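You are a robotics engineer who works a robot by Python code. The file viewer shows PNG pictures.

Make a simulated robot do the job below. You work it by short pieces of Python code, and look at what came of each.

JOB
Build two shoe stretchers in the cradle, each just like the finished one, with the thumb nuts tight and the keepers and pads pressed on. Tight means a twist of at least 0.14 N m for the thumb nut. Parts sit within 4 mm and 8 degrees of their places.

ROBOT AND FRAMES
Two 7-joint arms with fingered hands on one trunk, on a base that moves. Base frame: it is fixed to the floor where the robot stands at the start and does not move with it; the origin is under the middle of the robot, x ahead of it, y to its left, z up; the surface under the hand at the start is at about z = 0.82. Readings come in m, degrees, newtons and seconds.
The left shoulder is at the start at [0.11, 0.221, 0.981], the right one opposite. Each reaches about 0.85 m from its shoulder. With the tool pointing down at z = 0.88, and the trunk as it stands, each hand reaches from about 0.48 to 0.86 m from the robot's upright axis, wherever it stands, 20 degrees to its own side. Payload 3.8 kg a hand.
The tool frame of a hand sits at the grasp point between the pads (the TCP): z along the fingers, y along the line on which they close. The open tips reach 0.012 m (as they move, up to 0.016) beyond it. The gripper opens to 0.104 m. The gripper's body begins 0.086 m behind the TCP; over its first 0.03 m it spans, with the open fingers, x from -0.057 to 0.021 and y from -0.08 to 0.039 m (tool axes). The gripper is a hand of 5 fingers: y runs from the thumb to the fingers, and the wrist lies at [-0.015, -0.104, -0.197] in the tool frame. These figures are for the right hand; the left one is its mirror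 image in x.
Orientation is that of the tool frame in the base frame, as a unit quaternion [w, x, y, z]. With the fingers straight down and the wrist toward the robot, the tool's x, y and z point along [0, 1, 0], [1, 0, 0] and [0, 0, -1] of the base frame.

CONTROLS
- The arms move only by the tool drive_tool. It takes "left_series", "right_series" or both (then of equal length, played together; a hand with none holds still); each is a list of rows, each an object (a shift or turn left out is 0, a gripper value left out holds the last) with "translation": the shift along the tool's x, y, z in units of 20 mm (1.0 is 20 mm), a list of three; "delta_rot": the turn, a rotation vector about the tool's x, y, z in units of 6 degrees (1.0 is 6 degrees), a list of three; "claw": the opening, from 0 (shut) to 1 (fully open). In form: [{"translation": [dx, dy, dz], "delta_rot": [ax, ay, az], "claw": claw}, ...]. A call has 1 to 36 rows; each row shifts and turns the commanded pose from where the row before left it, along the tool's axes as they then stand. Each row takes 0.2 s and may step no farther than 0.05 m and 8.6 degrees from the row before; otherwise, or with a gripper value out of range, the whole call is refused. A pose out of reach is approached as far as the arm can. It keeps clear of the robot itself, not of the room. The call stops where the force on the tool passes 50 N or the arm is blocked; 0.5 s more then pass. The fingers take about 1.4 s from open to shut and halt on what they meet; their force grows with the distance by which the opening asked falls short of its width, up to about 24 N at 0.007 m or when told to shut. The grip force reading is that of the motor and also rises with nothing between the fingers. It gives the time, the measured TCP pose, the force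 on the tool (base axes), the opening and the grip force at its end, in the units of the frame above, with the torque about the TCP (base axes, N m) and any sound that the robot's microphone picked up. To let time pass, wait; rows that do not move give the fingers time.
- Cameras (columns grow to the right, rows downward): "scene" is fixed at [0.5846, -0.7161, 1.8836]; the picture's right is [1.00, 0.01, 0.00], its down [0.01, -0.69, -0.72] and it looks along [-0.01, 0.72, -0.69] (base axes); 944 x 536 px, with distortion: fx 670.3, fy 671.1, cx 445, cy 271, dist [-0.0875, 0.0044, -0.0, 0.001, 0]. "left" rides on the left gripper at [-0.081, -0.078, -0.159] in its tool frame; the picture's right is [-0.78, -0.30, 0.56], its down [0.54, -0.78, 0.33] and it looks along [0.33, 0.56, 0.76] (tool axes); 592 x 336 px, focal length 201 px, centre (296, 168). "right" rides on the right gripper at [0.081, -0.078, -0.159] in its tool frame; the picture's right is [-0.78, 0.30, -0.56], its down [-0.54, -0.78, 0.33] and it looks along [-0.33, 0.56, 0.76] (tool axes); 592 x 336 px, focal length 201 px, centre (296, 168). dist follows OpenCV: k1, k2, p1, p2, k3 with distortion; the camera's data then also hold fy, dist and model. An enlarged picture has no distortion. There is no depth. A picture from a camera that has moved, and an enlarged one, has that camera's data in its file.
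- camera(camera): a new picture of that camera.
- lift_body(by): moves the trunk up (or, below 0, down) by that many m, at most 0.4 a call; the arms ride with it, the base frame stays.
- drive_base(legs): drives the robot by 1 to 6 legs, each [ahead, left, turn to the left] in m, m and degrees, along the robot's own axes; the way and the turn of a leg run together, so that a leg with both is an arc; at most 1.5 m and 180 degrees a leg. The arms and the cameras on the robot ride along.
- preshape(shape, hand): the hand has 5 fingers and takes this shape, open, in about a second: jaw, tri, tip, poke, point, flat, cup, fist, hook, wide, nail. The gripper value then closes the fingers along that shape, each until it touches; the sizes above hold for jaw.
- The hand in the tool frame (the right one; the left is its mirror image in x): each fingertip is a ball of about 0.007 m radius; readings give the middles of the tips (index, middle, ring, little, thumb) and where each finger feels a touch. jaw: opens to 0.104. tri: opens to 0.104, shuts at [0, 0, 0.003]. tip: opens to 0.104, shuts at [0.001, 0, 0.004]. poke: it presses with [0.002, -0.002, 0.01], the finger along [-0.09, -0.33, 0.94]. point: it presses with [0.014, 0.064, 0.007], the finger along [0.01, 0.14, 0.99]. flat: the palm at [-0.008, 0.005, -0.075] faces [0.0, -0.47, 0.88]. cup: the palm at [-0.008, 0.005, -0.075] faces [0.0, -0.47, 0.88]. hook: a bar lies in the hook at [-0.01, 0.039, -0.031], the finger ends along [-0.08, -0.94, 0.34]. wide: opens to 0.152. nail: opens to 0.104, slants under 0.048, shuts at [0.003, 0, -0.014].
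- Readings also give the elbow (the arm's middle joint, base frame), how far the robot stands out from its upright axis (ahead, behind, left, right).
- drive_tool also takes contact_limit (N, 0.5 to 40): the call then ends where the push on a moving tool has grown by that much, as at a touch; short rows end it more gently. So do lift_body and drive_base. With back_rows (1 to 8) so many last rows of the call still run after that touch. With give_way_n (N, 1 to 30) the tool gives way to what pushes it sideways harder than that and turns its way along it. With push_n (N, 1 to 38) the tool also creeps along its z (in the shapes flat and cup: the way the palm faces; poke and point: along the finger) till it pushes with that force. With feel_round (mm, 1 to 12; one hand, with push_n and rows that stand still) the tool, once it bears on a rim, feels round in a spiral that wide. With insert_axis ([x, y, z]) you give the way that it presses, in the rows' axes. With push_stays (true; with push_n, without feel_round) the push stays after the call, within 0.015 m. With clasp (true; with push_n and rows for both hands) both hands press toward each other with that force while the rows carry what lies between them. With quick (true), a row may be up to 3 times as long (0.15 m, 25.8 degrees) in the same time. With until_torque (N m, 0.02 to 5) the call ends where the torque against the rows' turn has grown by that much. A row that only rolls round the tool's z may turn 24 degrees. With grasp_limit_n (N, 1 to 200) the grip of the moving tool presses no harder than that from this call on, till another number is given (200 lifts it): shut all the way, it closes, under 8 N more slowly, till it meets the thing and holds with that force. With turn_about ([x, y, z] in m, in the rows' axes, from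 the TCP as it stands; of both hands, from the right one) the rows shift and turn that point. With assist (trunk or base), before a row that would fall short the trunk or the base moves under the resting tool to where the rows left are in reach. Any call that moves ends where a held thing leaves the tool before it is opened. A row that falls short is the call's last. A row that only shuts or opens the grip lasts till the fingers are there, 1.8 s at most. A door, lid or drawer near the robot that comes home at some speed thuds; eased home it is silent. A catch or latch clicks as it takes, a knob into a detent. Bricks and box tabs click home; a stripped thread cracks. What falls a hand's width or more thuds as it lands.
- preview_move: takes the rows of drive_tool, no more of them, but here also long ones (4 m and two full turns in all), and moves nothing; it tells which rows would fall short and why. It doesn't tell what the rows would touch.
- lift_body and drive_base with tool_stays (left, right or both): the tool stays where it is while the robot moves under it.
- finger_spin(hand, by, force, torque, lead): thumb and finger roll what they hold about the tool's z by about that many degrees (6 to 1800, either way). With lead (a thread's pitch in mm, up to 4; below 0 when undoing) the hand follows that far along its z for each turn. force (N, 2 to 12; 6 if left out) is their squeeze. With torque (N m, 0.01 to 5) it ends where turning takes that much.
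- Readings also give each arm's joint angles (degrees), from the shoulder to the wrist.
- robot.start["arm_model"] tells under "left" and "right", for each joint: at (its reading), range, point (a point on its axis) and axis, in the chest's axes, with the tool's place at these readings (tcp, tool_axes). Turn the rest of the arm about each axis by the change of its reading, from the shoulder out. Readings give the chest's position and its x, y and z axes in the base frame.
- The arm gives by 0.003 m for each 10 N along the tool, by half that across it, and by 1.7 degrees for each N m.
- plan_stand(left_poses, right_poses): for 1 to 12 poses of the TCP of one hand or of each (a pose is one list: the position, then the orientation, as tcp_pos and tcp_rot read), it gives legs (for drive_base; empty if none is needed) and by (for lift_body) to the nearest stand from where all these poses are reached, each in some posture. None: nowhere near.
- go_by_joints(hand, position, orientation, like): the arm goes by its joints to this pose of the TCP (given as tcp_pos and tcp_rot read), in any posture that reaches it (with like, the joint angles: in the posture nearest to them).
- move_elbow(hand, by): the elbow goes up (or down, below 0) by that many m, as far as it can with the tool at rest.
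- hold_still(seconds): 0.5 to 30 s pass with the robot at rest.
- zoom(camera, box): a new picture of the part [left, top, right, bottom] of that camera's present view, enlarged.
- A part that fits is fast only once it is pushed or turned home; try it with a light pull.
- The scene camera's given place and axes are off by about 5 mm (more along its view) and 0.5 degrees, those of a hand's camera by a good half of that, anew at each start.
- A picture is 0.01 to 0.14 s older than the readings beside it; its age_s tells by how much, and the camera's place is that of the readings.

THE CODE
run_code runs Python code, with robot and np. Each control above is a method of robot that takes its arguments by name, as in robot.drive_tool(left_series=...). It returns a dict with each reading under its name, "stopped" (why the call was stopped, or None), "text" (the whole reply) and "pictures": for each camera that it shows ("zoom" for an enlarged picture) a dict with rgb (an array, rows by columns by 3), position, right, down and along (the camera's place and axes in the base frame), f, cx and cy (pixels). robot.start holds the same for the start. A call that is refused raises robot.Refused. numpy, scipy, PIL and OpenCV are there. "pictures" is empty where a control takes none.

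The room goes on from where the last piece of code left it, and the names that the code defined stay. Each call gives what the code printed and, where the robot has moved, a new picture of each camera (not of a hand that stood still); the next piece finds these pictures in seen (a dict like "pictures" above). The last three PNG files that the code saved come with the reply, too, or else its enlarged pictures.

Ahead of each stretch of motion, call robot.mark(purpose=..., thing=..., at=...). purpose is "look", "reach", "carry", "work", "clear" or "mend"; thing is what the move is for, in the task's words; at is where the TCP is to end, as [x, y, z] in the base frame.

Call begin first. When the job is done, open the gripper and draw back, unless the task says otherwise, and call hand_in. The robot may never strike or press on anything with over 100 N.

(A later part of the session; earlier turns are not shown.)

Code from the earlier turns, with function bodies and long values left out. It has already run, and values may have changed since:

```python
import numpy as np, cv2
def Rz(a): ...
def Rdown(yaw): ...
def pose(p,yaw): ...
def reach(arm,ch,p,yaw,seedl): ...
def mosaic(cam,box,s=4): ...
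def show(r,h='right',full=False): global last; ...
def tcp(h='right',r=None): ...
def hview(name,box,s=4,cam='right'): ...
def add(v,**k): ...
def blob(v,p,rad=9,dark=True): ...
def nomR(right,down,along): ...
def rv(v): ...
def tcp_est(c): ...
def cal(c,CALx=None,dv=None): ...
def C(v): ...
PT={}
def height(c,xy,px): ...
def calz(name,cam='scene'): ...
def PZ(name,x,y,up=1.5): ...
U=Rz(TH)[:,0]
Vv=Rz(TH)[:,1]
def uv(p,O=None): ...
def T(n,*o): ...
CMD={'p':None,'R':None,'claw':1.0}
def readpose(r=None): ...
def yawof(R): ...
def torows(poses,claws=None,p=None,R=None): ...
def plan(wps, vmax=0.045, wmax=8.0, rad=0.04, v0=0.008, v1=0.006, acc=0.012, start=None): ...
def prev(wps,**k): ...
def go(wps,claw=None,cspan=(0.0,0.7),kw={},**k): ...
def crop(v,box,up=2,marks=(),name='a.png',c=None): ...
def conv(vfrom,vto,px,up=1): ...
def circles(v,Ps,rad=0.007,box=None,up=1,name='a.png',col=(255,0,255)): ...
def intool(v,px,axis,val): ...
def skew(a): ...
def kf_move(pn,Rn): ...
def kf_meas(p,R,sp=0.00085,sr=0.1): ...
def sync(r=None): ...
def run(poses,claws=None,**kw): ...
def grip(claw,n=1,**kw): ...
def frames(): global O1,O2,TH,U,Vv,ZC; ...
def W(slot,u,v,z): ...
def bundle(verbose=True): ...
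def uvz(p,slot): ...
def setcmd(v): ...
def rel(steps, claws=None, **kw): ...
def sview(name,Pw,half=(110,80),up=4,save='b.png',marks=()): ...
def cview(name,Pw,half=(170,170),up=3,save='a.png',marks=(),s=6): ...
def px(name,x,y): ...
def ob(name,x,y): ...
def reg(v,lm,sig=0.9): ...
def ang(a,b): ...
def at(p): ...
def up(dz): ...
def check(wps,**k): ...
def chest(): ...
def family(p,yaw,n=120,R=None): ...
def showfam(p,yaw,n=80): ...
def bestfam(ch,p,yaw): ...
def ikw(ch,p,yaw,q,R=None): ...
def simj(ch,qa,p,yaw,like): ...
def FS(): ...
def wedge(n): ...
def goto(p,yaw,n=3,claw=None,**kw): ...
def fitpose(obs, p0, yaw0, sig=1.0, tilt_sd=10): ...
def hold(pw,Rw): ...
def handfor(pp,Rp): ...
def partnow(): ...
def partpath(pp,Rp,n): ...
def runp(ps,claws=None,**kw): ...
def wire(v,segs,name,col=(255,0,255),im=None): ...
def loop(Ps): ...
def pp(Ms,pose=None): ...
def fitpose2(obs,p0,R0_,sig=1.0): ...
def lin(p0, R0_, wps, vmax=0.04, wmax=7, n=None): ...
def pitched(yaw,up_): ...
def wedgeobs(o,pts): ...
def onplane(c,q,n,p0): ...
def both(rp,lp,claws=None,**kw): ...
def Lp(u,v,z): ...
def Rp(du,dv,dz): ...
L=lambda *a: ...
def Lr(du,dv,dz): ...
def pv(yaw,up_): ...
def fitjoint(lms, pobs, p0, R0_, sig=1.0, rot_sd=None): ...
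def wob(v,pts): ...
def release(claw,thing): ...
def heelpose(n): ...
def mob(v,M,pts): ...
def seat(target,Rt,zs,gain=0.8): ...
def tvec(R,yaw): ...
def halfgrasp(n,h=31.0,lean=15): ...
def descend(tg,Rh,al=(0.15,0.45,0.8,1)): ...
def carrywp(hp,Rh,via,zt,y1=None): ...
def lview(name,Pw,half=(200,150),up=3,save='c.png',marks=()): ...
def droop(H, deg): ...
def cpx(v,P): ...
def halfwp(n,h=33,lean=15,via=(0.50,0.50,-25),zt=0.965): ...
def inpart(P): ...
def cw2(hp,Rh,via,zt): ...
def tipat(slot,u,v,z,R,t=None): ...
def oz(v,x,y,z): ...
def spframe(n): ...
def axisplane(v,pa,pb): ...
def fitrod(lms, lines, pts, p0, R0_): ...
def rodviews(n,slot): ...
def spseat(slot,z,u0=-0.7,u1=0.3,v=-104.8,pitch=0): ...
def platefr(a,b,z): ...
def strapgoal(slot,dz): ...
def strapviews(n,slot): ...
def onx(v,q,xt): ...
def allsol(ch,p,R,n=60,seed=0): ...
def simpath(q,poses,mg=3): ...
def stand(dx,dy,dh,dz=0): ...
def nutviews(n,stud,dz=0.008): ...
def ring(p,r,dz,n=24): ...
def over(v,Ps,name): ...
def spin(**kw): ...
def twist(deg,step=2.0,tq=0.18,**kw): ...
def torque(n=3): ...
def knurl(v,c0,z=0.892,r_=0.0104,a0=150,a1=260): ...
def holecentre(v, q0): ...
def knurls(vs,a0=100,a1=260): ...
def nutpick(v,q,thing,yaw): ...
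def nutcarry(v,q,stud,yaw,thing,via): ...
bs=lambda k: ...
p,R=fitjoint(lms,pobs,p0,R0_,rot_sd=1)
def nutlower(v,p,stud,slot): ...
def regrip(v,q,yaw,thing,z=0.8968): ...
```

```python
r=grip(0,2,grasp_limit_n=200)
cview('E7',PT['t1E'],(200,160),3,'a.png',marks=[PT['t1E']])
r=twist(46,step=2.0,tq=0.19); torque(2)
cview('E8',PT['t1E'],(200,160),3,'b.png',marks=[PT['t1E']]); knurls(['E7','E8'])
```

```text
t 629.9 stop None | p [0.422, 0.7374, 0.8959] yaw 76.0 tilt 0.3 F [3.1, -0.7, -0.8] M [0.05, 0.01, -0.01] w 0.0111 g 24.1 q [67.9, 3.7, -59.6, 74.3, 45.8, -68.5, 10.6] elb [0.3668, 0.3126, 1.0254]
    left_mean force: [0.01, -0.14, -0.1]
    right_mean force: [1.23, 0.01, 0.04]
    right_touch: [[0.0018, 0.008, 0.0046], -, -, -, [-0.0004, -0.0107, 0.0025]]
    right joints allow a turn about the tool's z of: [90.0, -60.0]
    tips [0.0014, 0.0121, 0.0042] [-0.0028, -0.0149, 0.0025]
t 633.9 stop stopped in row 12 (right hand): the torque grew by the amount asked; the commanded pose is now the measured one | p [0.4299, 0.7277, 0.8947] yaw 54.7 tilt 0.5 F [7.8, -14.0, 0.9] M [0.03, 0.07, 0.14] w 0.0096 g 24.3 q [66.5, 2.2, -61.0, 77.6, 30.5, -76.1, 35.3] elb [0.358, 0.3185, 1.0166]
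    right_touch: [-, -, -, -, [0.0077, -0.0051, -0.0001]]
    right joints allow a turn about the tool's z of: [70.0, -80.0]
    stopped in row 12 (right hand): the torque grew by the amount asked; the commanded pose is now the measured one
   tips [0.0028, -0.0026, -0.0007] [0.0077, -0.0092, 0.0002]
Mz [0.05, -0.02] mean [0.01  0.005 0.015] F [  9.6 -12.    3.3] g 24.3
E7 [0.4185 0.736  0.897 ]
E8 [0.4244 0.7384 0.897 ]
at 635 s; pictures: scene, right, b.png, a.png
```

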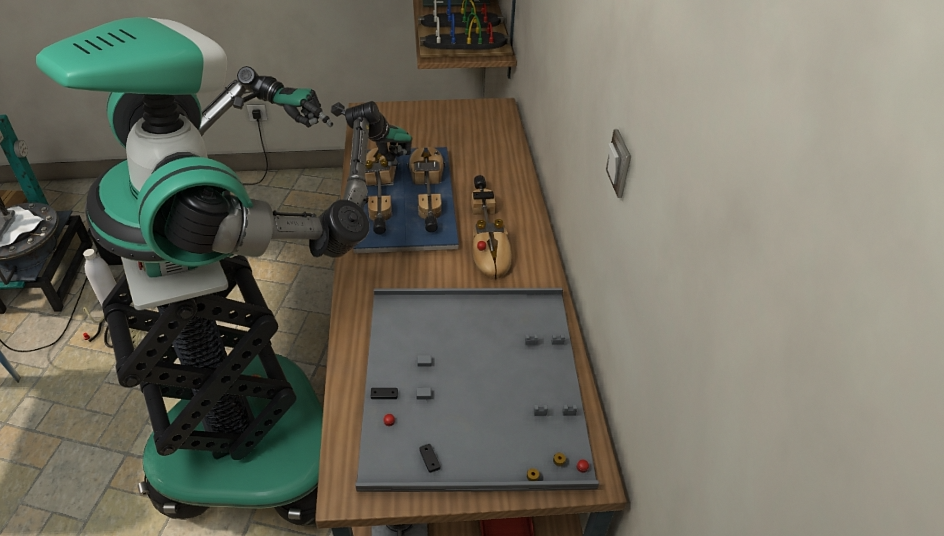

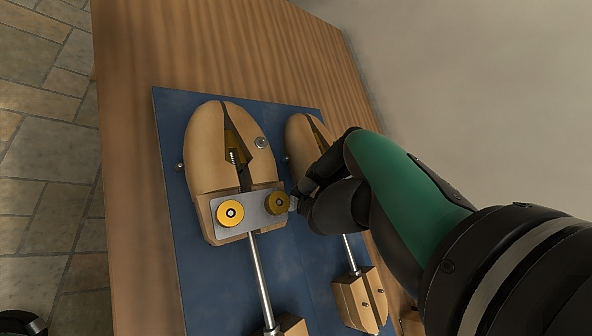

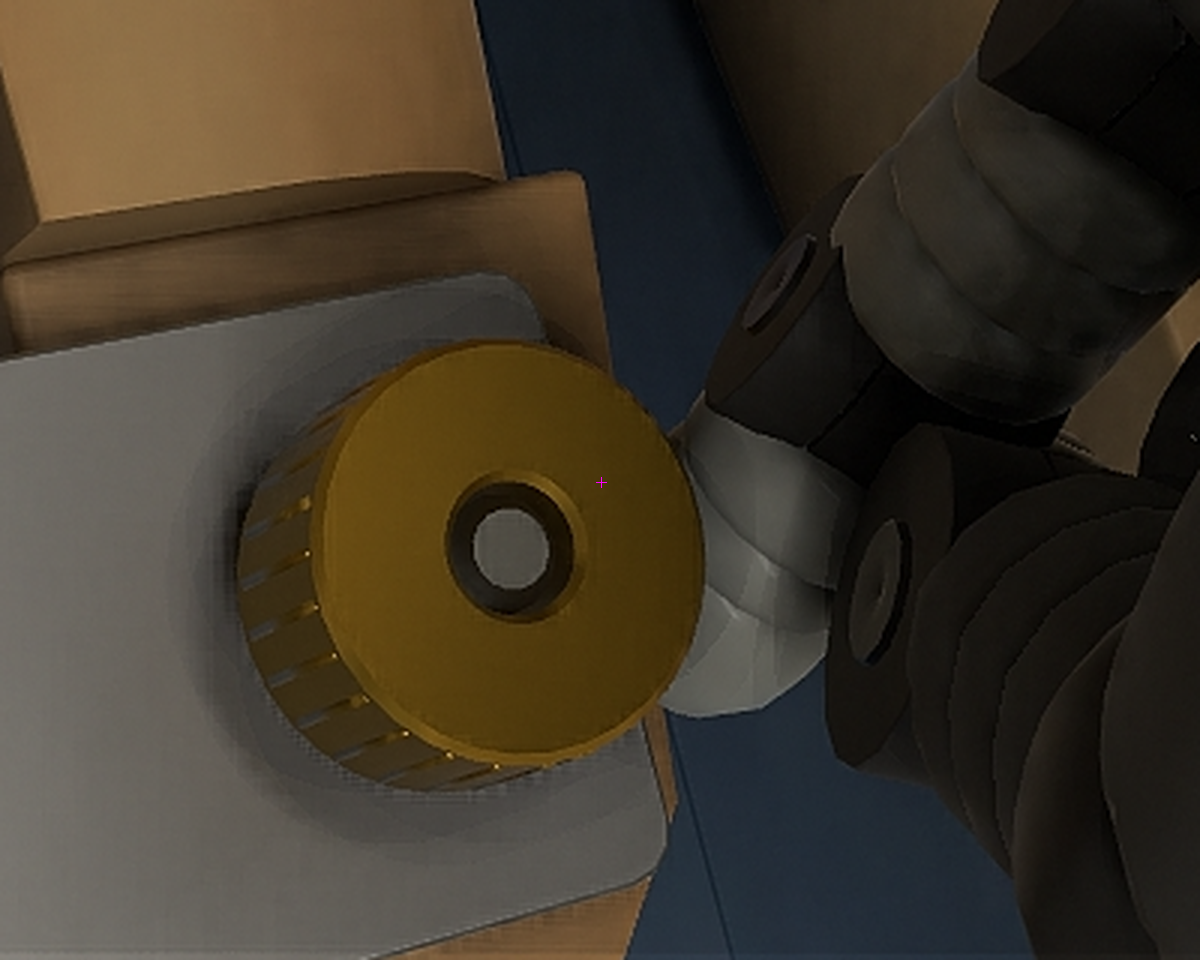

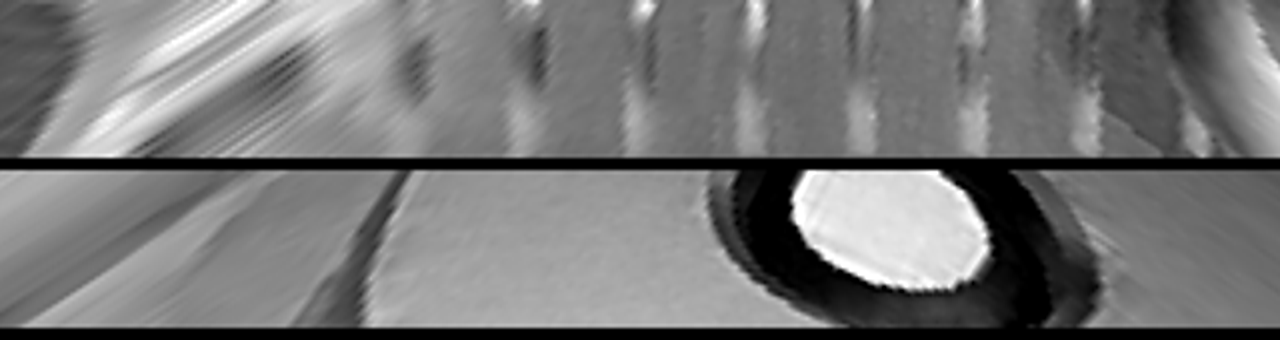

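```python
mk=[PT['t1W'],PT['t1E']]
cview('F1',W(1,0,10,0.88),(420,330),1.5,'a.png',marks=mk)
sview('F1s',W(1,10,-30,0.87),(300,230),2,'b.png',marks=mk); lview('F1l',W(1,0,-20,0.87),(420,330),1.5,'c.png',marks=mk)
```

```text
at 635 s; pictures: a.png, b.png, c.png
```

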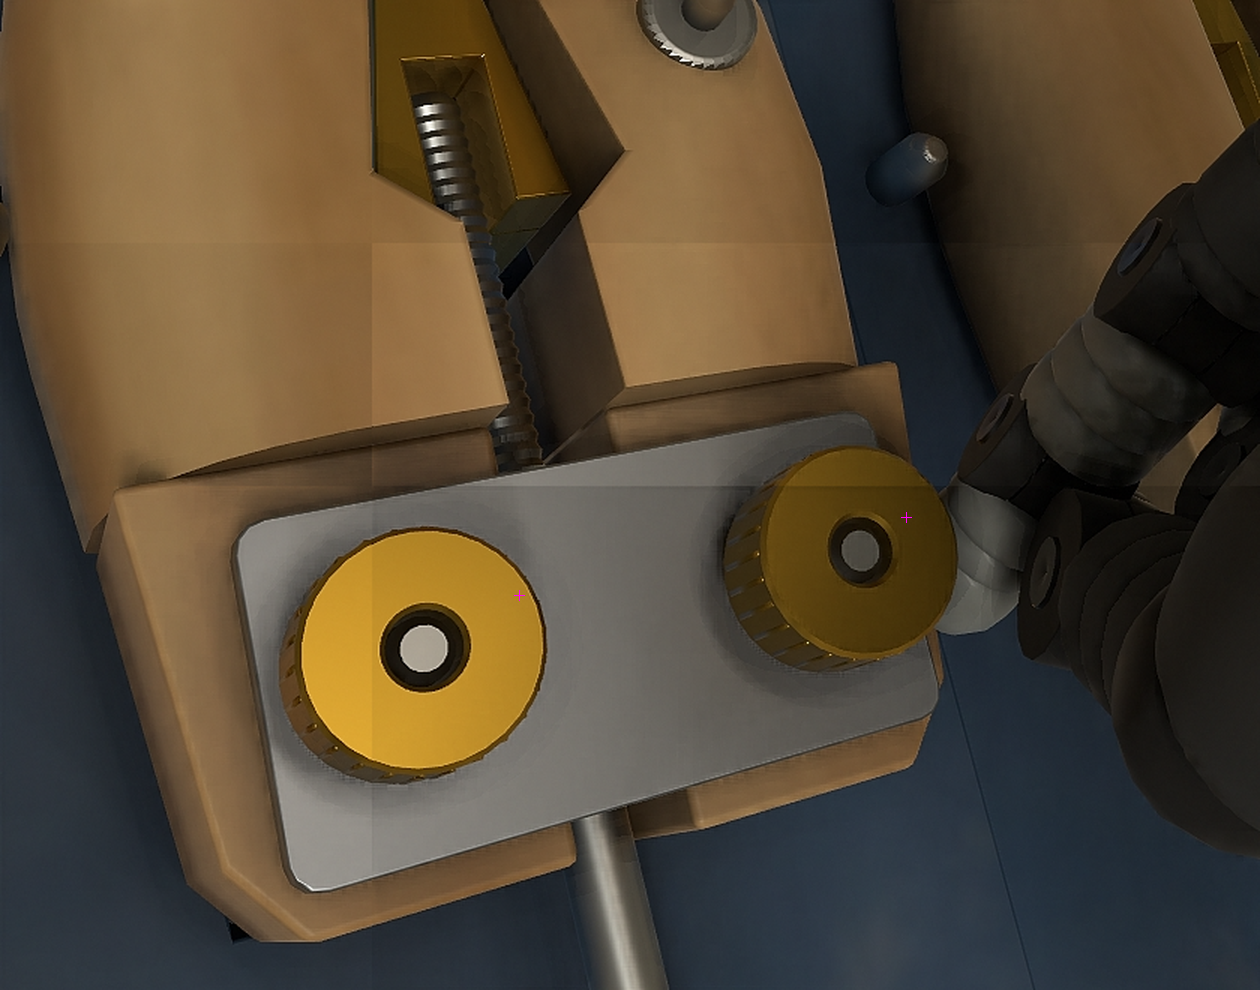

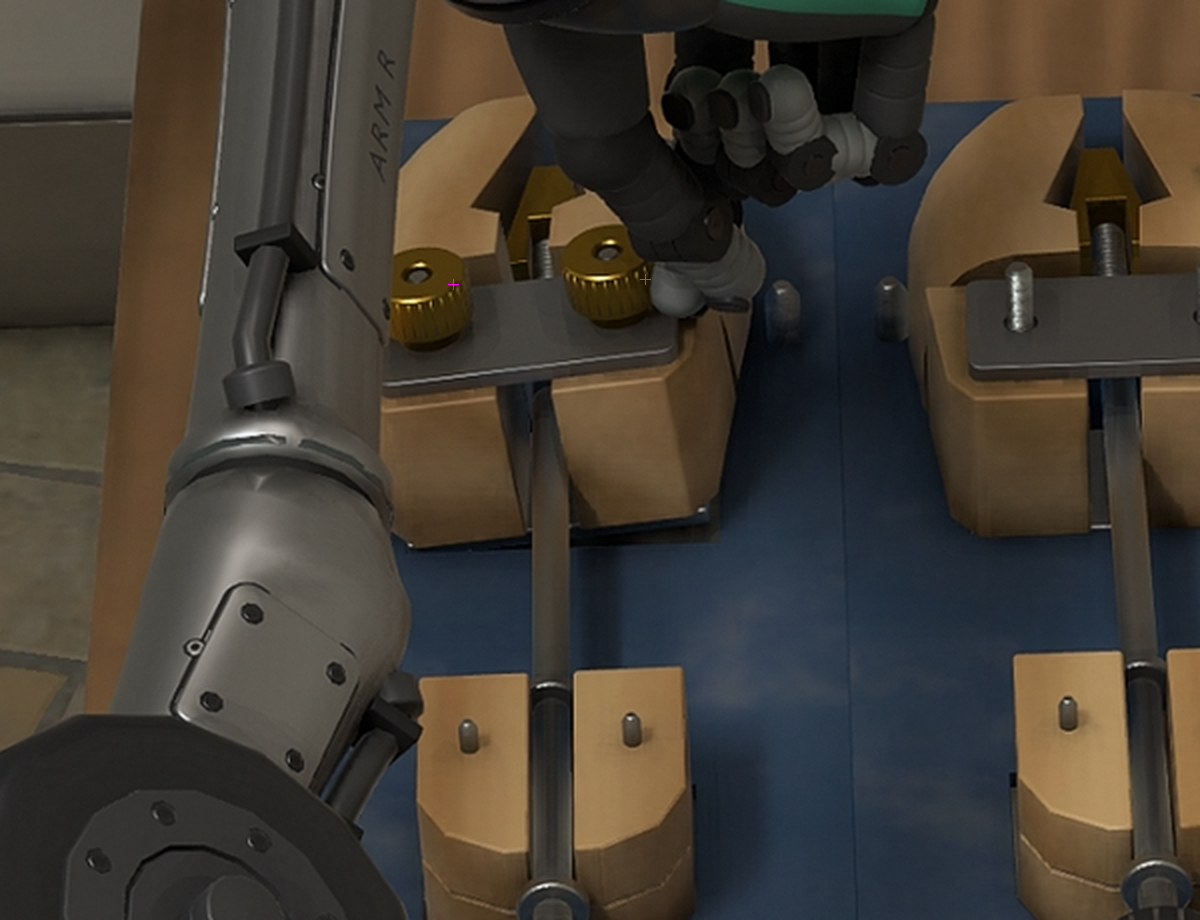

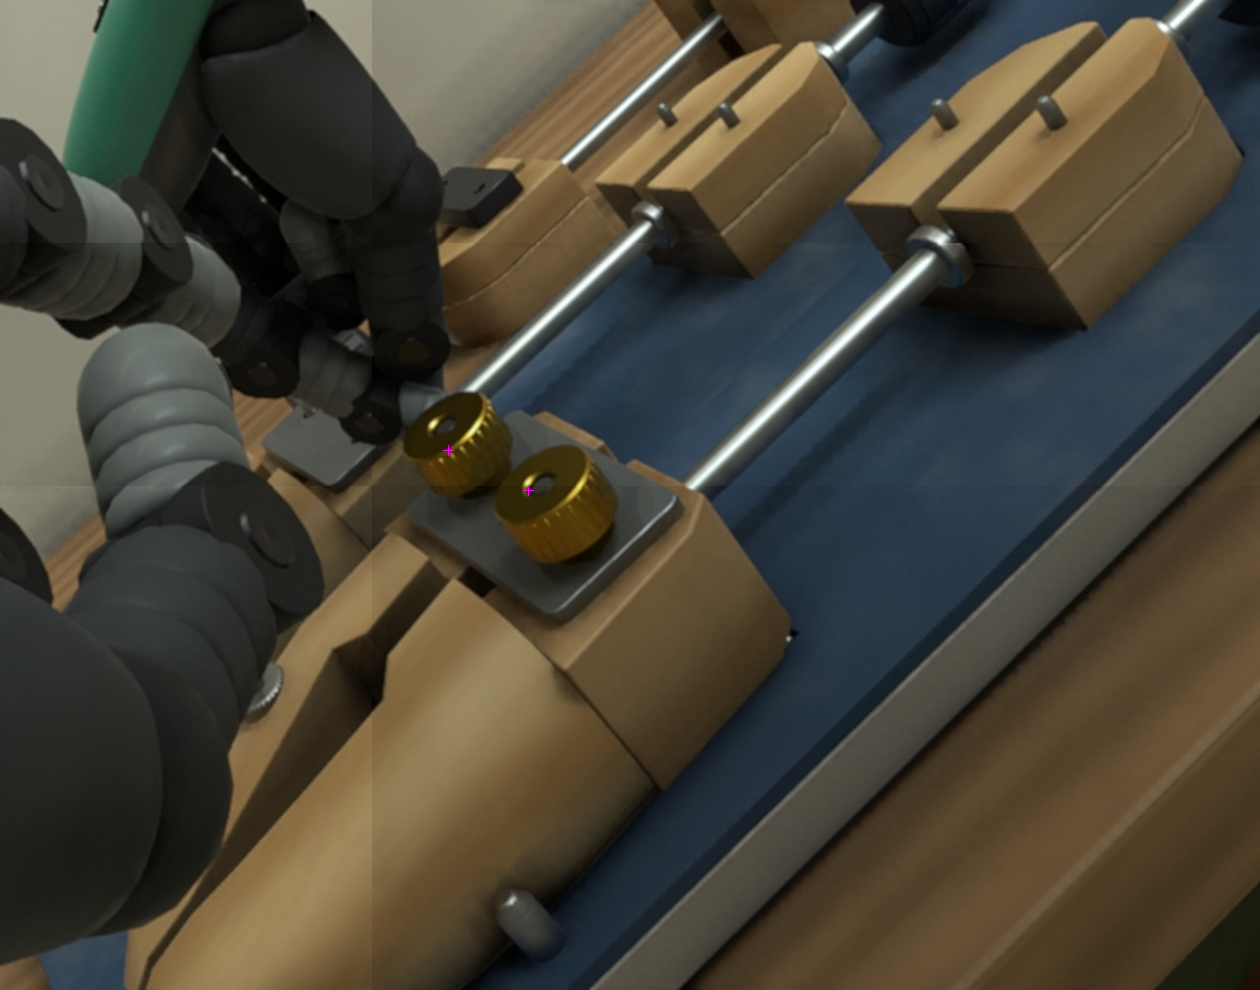

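```python
d=np.array([0.8,-0.6]); st=[(d[0]*s,d[1]*s,0) for s in (1,2,3,4,5,6,7,8,9.5,11,12.5,14)]
robot.mark(purpose='mend',thing='toe assembly tipped by my fingers',at=at(CMD['p']+(U*11.2+Vv*-8.4)/1000))
r=rel(st); print(r['right_fingertips'])
cview('F2',W(1,0,10,0.88),(420,330),1.5,'a.png',marks=mk)
sview('F2s',W(1,10,-30,0.87),(300,230),2,'b.png',marks=mk); lview('F2l',W(1,0,-20,0.87),(420,330),1.5,'c.png',marks=mk)
```

```text
t 638.2 stop None | p [0.4352, 0.7282, 0.897] yaw 55.0 tilt 0.3 F [0.7, -0.8, -0.1] M [-0.04, 0.02, -0.03] w 0.0 g 23.9 q [66.5, 3.1, -60.4, 77.8, 31.2, -75.4, 34.4] elb [0.3615, 0.3114, 1.0173]
    right joints allow a turn about the tool's z of: [70.0, -80.0]
    read-cmd mm [-6.5  8.   2.3] deg [0.29 0.15 0.25]
    FELL SHORT
[[0.0046, -0.0098, -0.0021], [-0.0087, -0.0021, -0.0587], [-0.0251, -0.0042, -0.0661], [-0.0367, -0.0056, -0.0703], [-0.0055, 0.0053, -0.0032]]
at 638 s; pictures: scene, right, a.png, b.png, c.png
```

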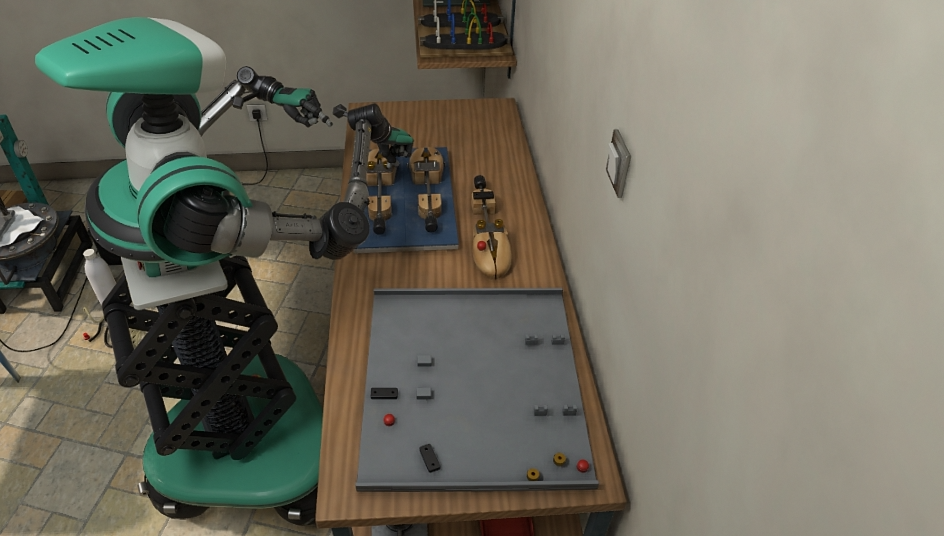

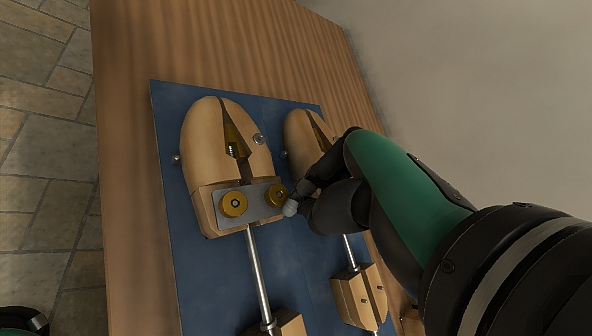

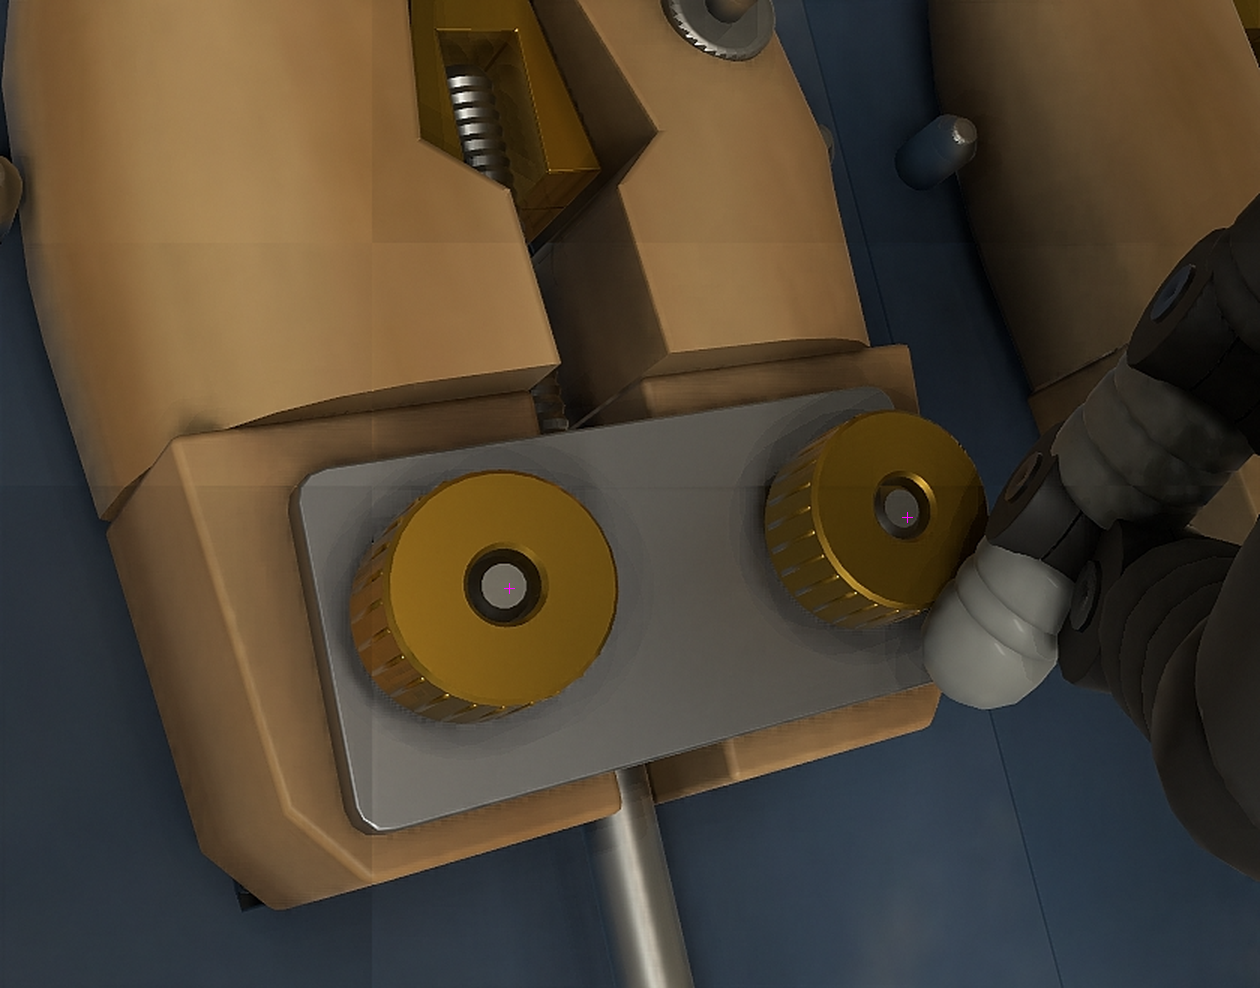

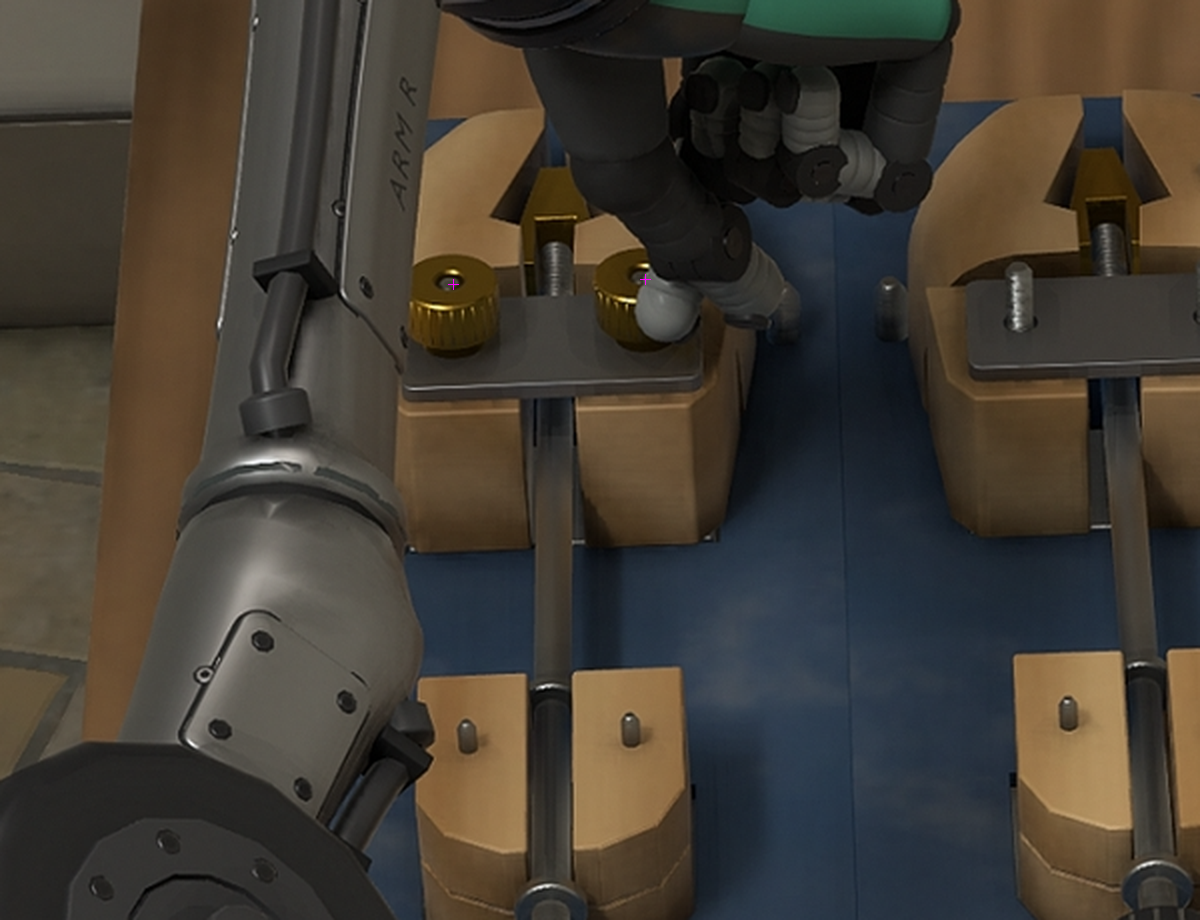

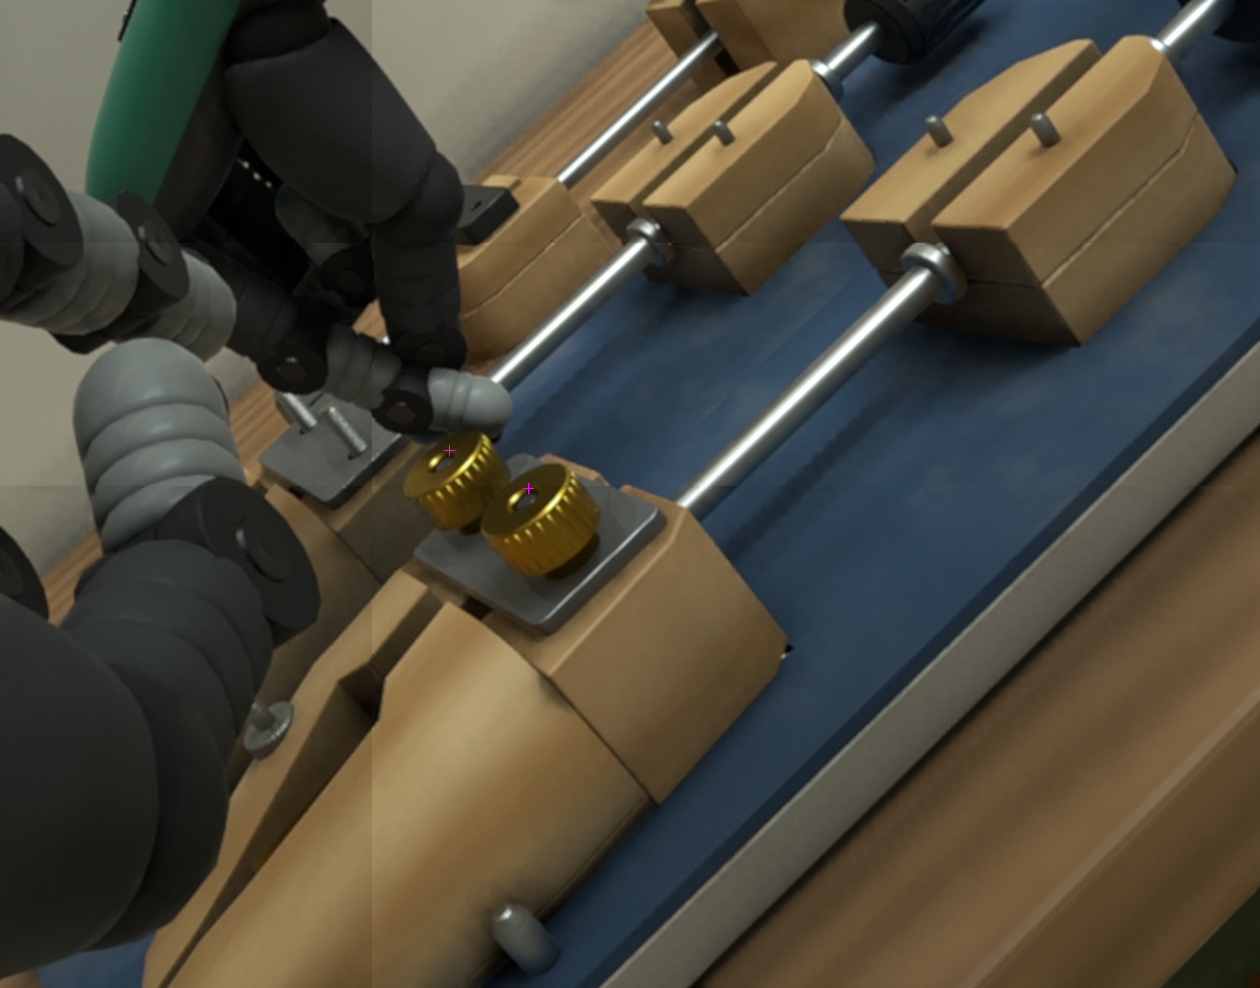

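```python
sync(r); CMD['yaw']=yawof(CMD['R'])
reg('F2l',[('t2W',px('F2l',324,411))]) if False else None
nE=oz('F2',901,508,0.897); nW=oz('F2',503,586,0.897); print(uvz(nE,1),uvz(nW,1))
YT=76
wp=[(CMD['p']+[0,0,0.024],CMD['yaw']),(np.r_[nE[:2],0.926],YT)]
robot.mark(purpose='mend',thing='second thumb nut',at=at(np.r_[nE[:2],0.897]))
r=go(wp,rad=0.012)
r=robot.preshape(shape='tri',hand='right'); show(r); CMD['claw']=1.0; print(r['right_fingertips'])
cview('F3',PT['t1E'],(330,260),1.9,'a.png',marks=mk); lview('F3l',W(1,10,0,0.9),(260,200),2.3,'c.png',marks=mk)
```

```text
[20.9  1.  57.1] [-21.3   0.9  57.1]
t 640.1 stop None | p [0.417, 0.7357, 0.9259] yaw 75.9 tilt 0.1 F [-0.1, -0.9, -0.1] M [-0.01, -0.01, 0.03] w 0.0 g 23.5 q [69.3, 2.9, -57.1, 75.7, 45.8, -72.9, 10.9] elb [0.3668, 0.3145, 1.0331]
    right joints allow a turn about the tool's z of: [90.0, -60.0]
    read-cmd mm [-2.1 -0.7 -0.1] deg [-0.11  0.01 -0.14]
t 641.0 stop None | p [0.4171, 0.7359, 0.9257] yaw 75.9 tilt 0.1 F [-0.3, 0.5, 0.4] M [0.01, 0.01, -0.01] w 0.0918 g 0.1 q [69.3, 2.8, -57.2, 75.6, 45.8, -72.8, 10.9] elb [0.3668, 0.3145, 1.0331]
[[0.0082, 0.0539, 0.0036], [-0.0091, 0.0509, 0.004], [-0.0256, -0.0073, -0.0573], [-0.0364, -0.0074, -0.0648], [-0.0007, -0.0527, 0.0023]]
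at 641 s; pictures: scene, right, a.png, c.png
```

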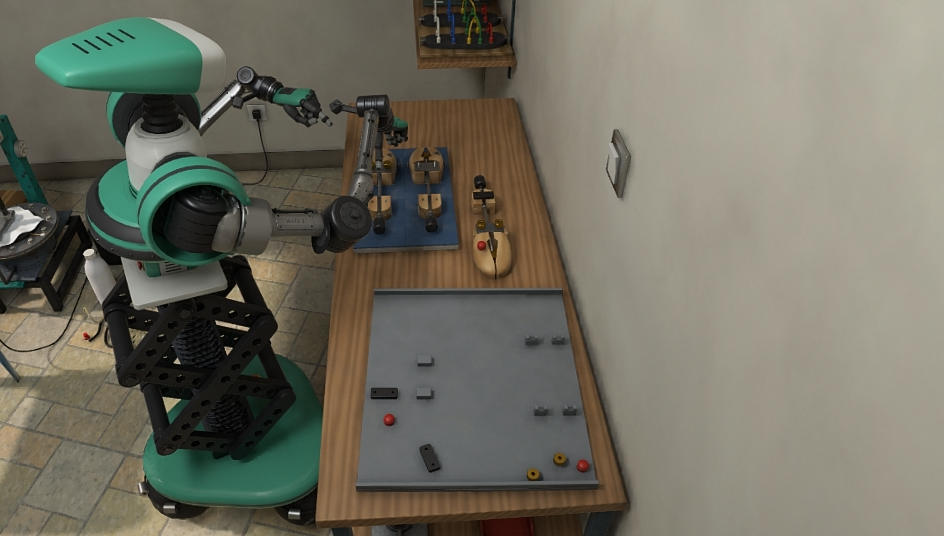

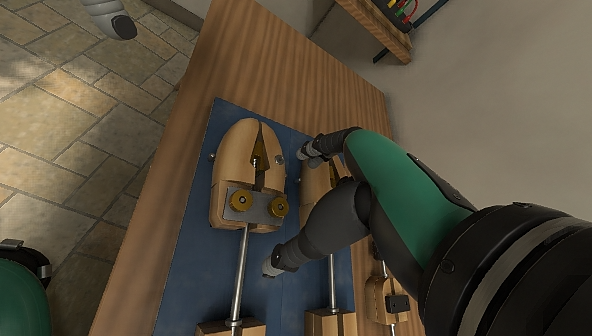

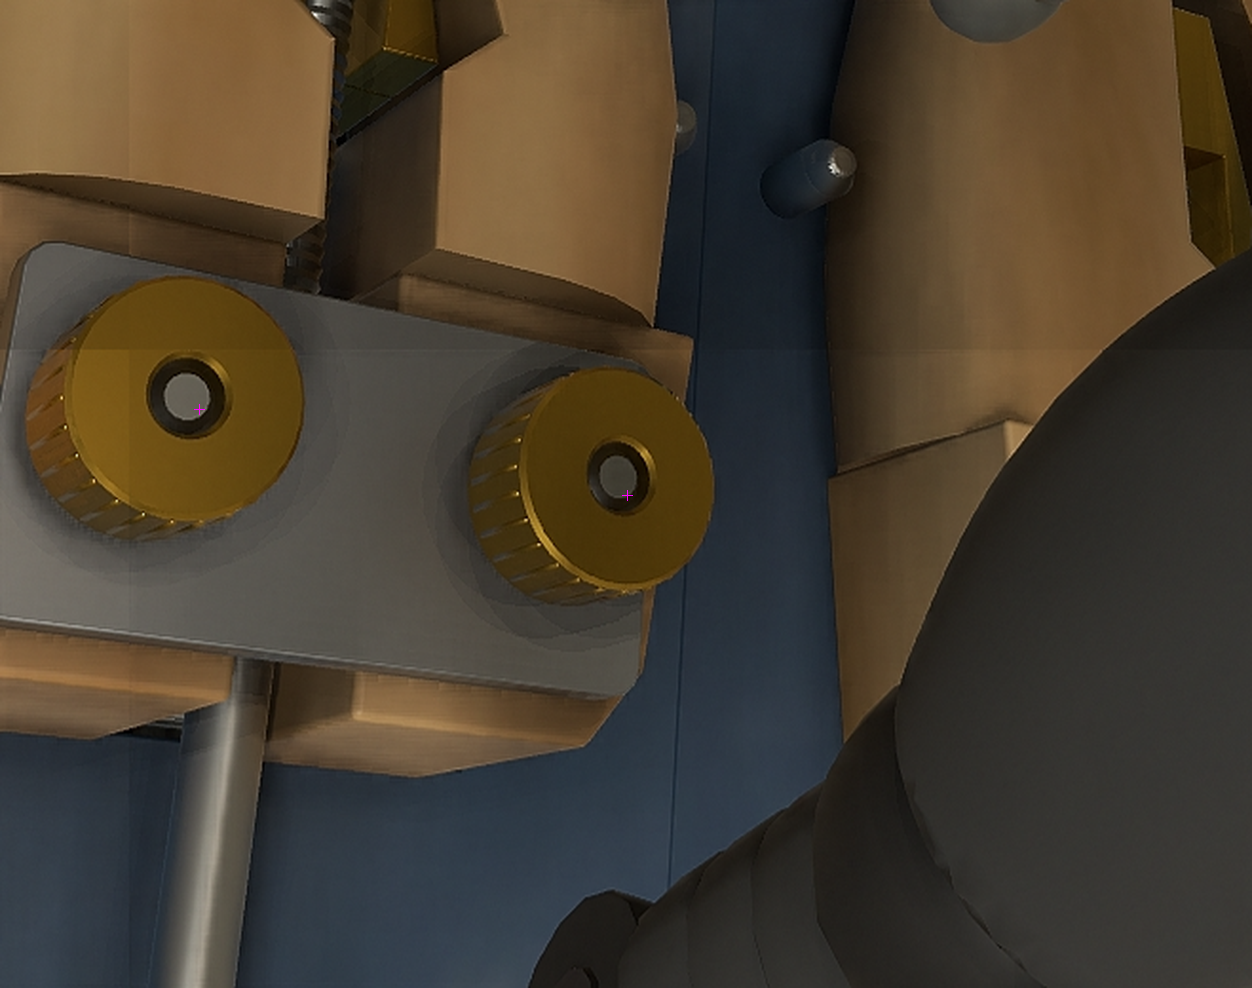

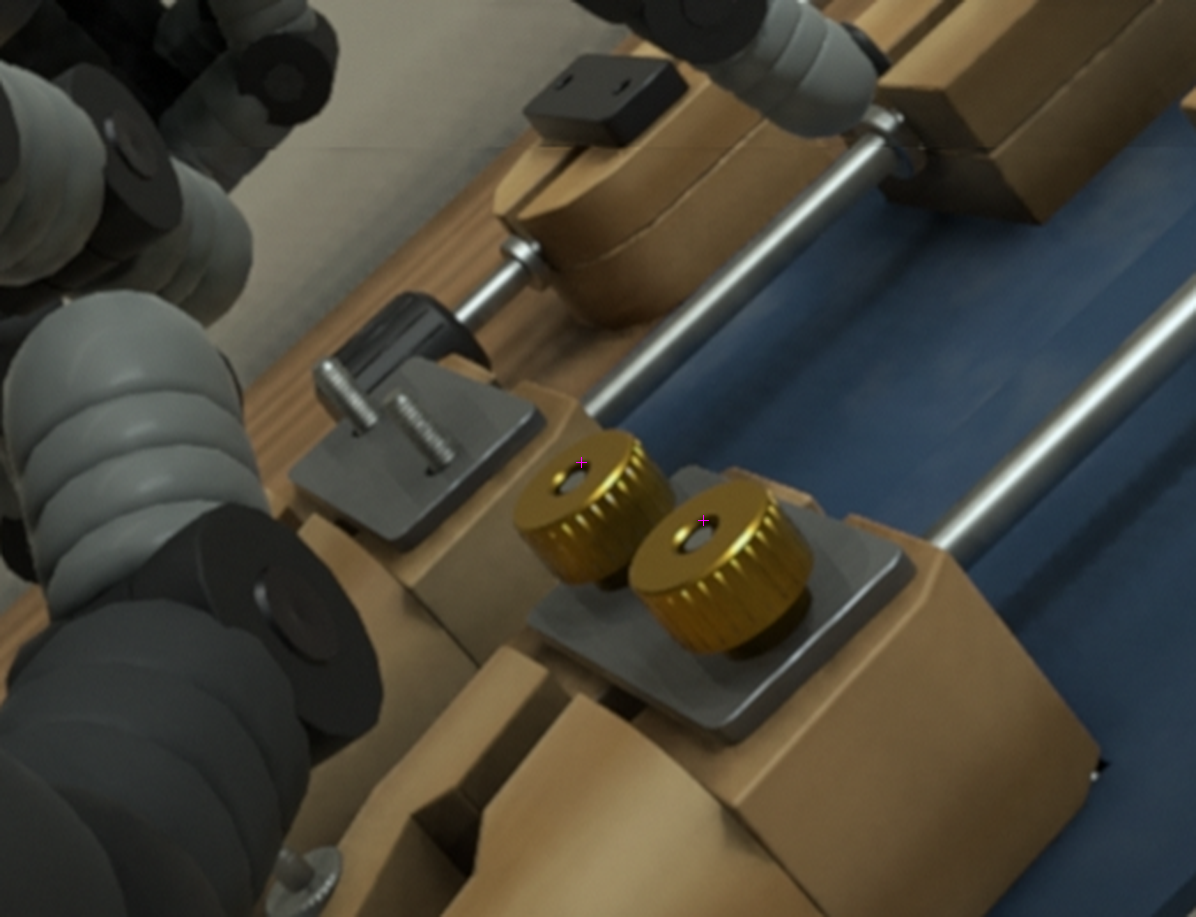

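```python
setcmd('F3'); nE=oz('F3',618,475,0.897); print(uvz(nE,1),uvz(oz('F3',187,397,0.897),1))
YT=70; Rn=Rdown(YT); tg=nE-Rn@np.array([-0.0005,0.001,0]); tg[2]=0.8972
ps=descend(tg,Rn,al=(0.05,0.15,0.3,0.5,0.7,0.88,1)); r=runp(ps,[0.8,0.6,0.42,0.3,0.28,0.28,0.28],contact_limit=4); print(r['right_fingertips'])
cview('F4',PT['t1E'],(200,160),3,'a.png',marks=mk)
```

```text
[20.2  1.6 57.1] [-22.    1.4  57.1]
t 643.1 stop None | p [0.4173, 0.7362, 0.8973] yaw 70.2 tilt 0.2 F [0.5, -0.4, 0.2] M [0.01, -0.01, -0.01] w 0.0281 g 0.0 q [66.3, 2.9, -58.9, 76.4, 40.1, -71.1, 17.8] elb [0.3595, 0.3141, 1.0217]
    right joints allow a turn about the tool's z of: [80.0, -60.0]
    read-cmd mm [-0.2 -0.1  0.1] deg [0.13 0.09 0.19]
[[0.0088, 0.0199, 0.0039], [-0.0089, 0.0195, 0.003], [-0.0255, -0.007, -0.0555], [-0.0363, -0.0076, -0.0627], [-0.0002, -0.02, 0.0018]]
at 643 s; pictures: scene, right, a.png
```

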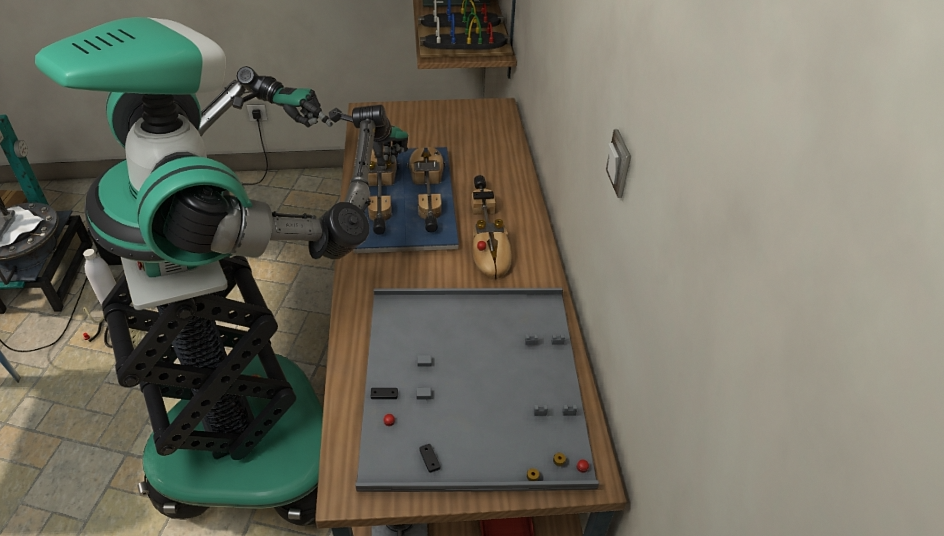

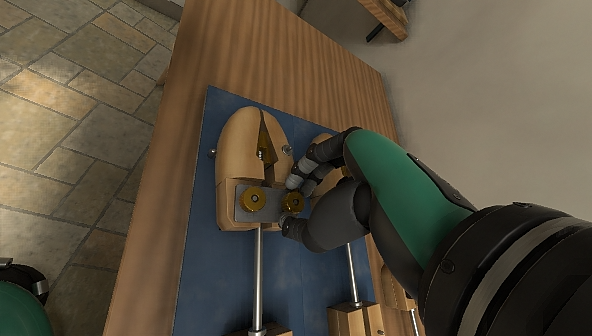

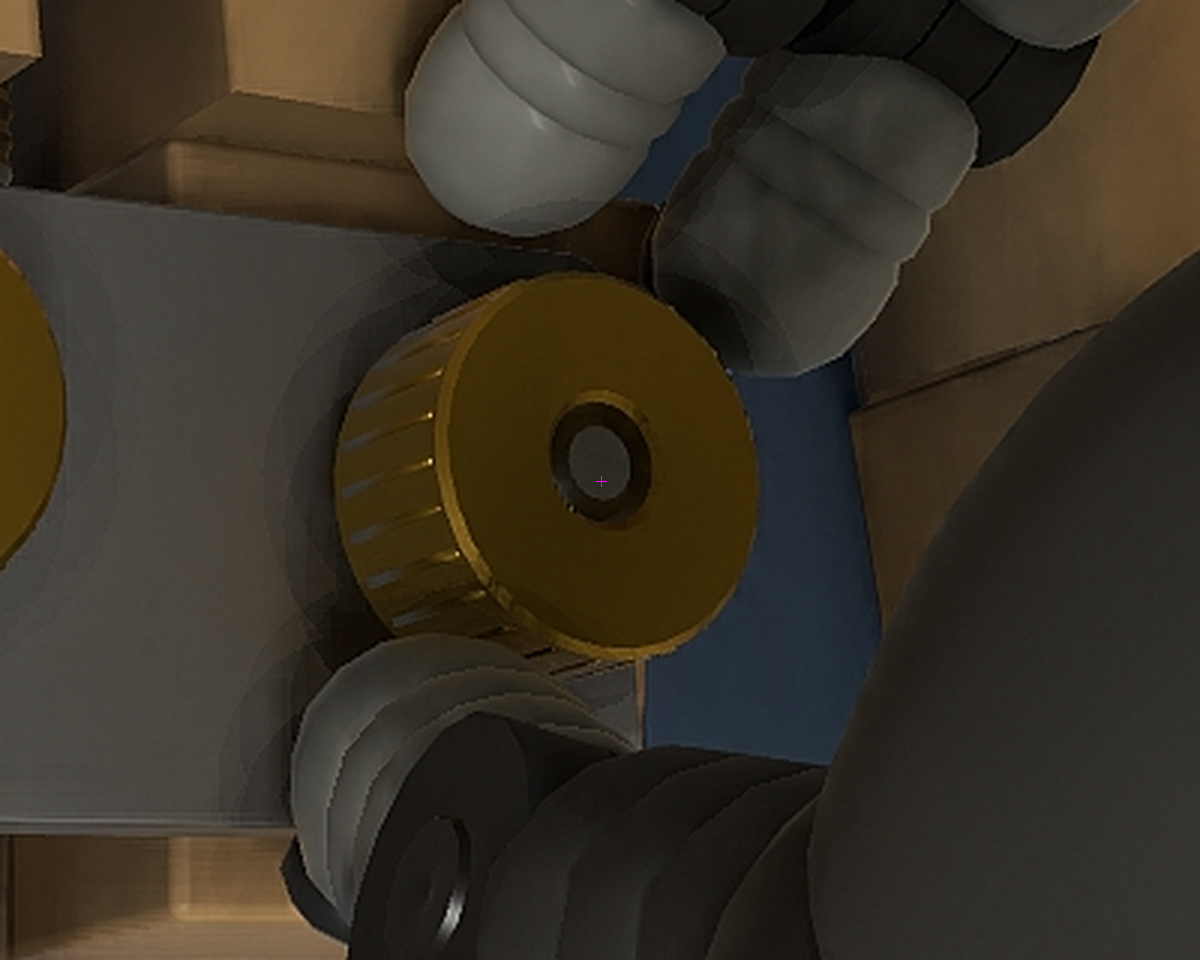

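```python
pT,RT=C('F4')['T']; print((RT.T@(oz('F4',599,462,0.897)-pT)*1000).round(1))
r=grip(0,2,grasp_limit_n=18); print(r['right_fingertips'])
cview('F5',PT['t1E'],(200,160),3,'a.png',marks=mk); lview('F5l',PT['t1E']+[0,0,0.008],(130,100),4.5,'c.png',marks=mk)
```

```text
[-1.5  1.1  0.2]
t 644.9 stop None | p [0.4175, 0.7366, 0.8969] yaw 70.3 tilt 0.2 F [-2.2, -0.6, 0.2] M [0.02, 0.02, 0.03] w 0.0127 g 18.1 q [66.4, 2.8, -58.8, 76.2, 40.2, -71.1, 17.6] elb [0.3595, 0.3141, 1.0217]
    left_mean force: [0.07, -0.08, 0.13]
    right_mean force: [-0.65, 0.19, 0.2]
    right_touch: [[0.0057, 0.0076, 0.0027], [-0.0083, 0.01, 0.0031], -, -, [-0.0006, -0.0092, 0.0023]]
    right joints allow a turn about the tool's z of: [80.0, -60.0]
    tips [0.0082, 0.0099, 0.0033] [0.0005, -0.0141, 0.0026]
[[0.0082, 0.0099, 0.0033], [-0.0094, 0.0137, 0.0019], [-0.0253, -0.0066, -0.0626], [-0.036, -0.0079, -0.0674], [0.0005, -0.0141, 0.0026]]
at 645 s; pictures: scene, right, a.png, c.png
```

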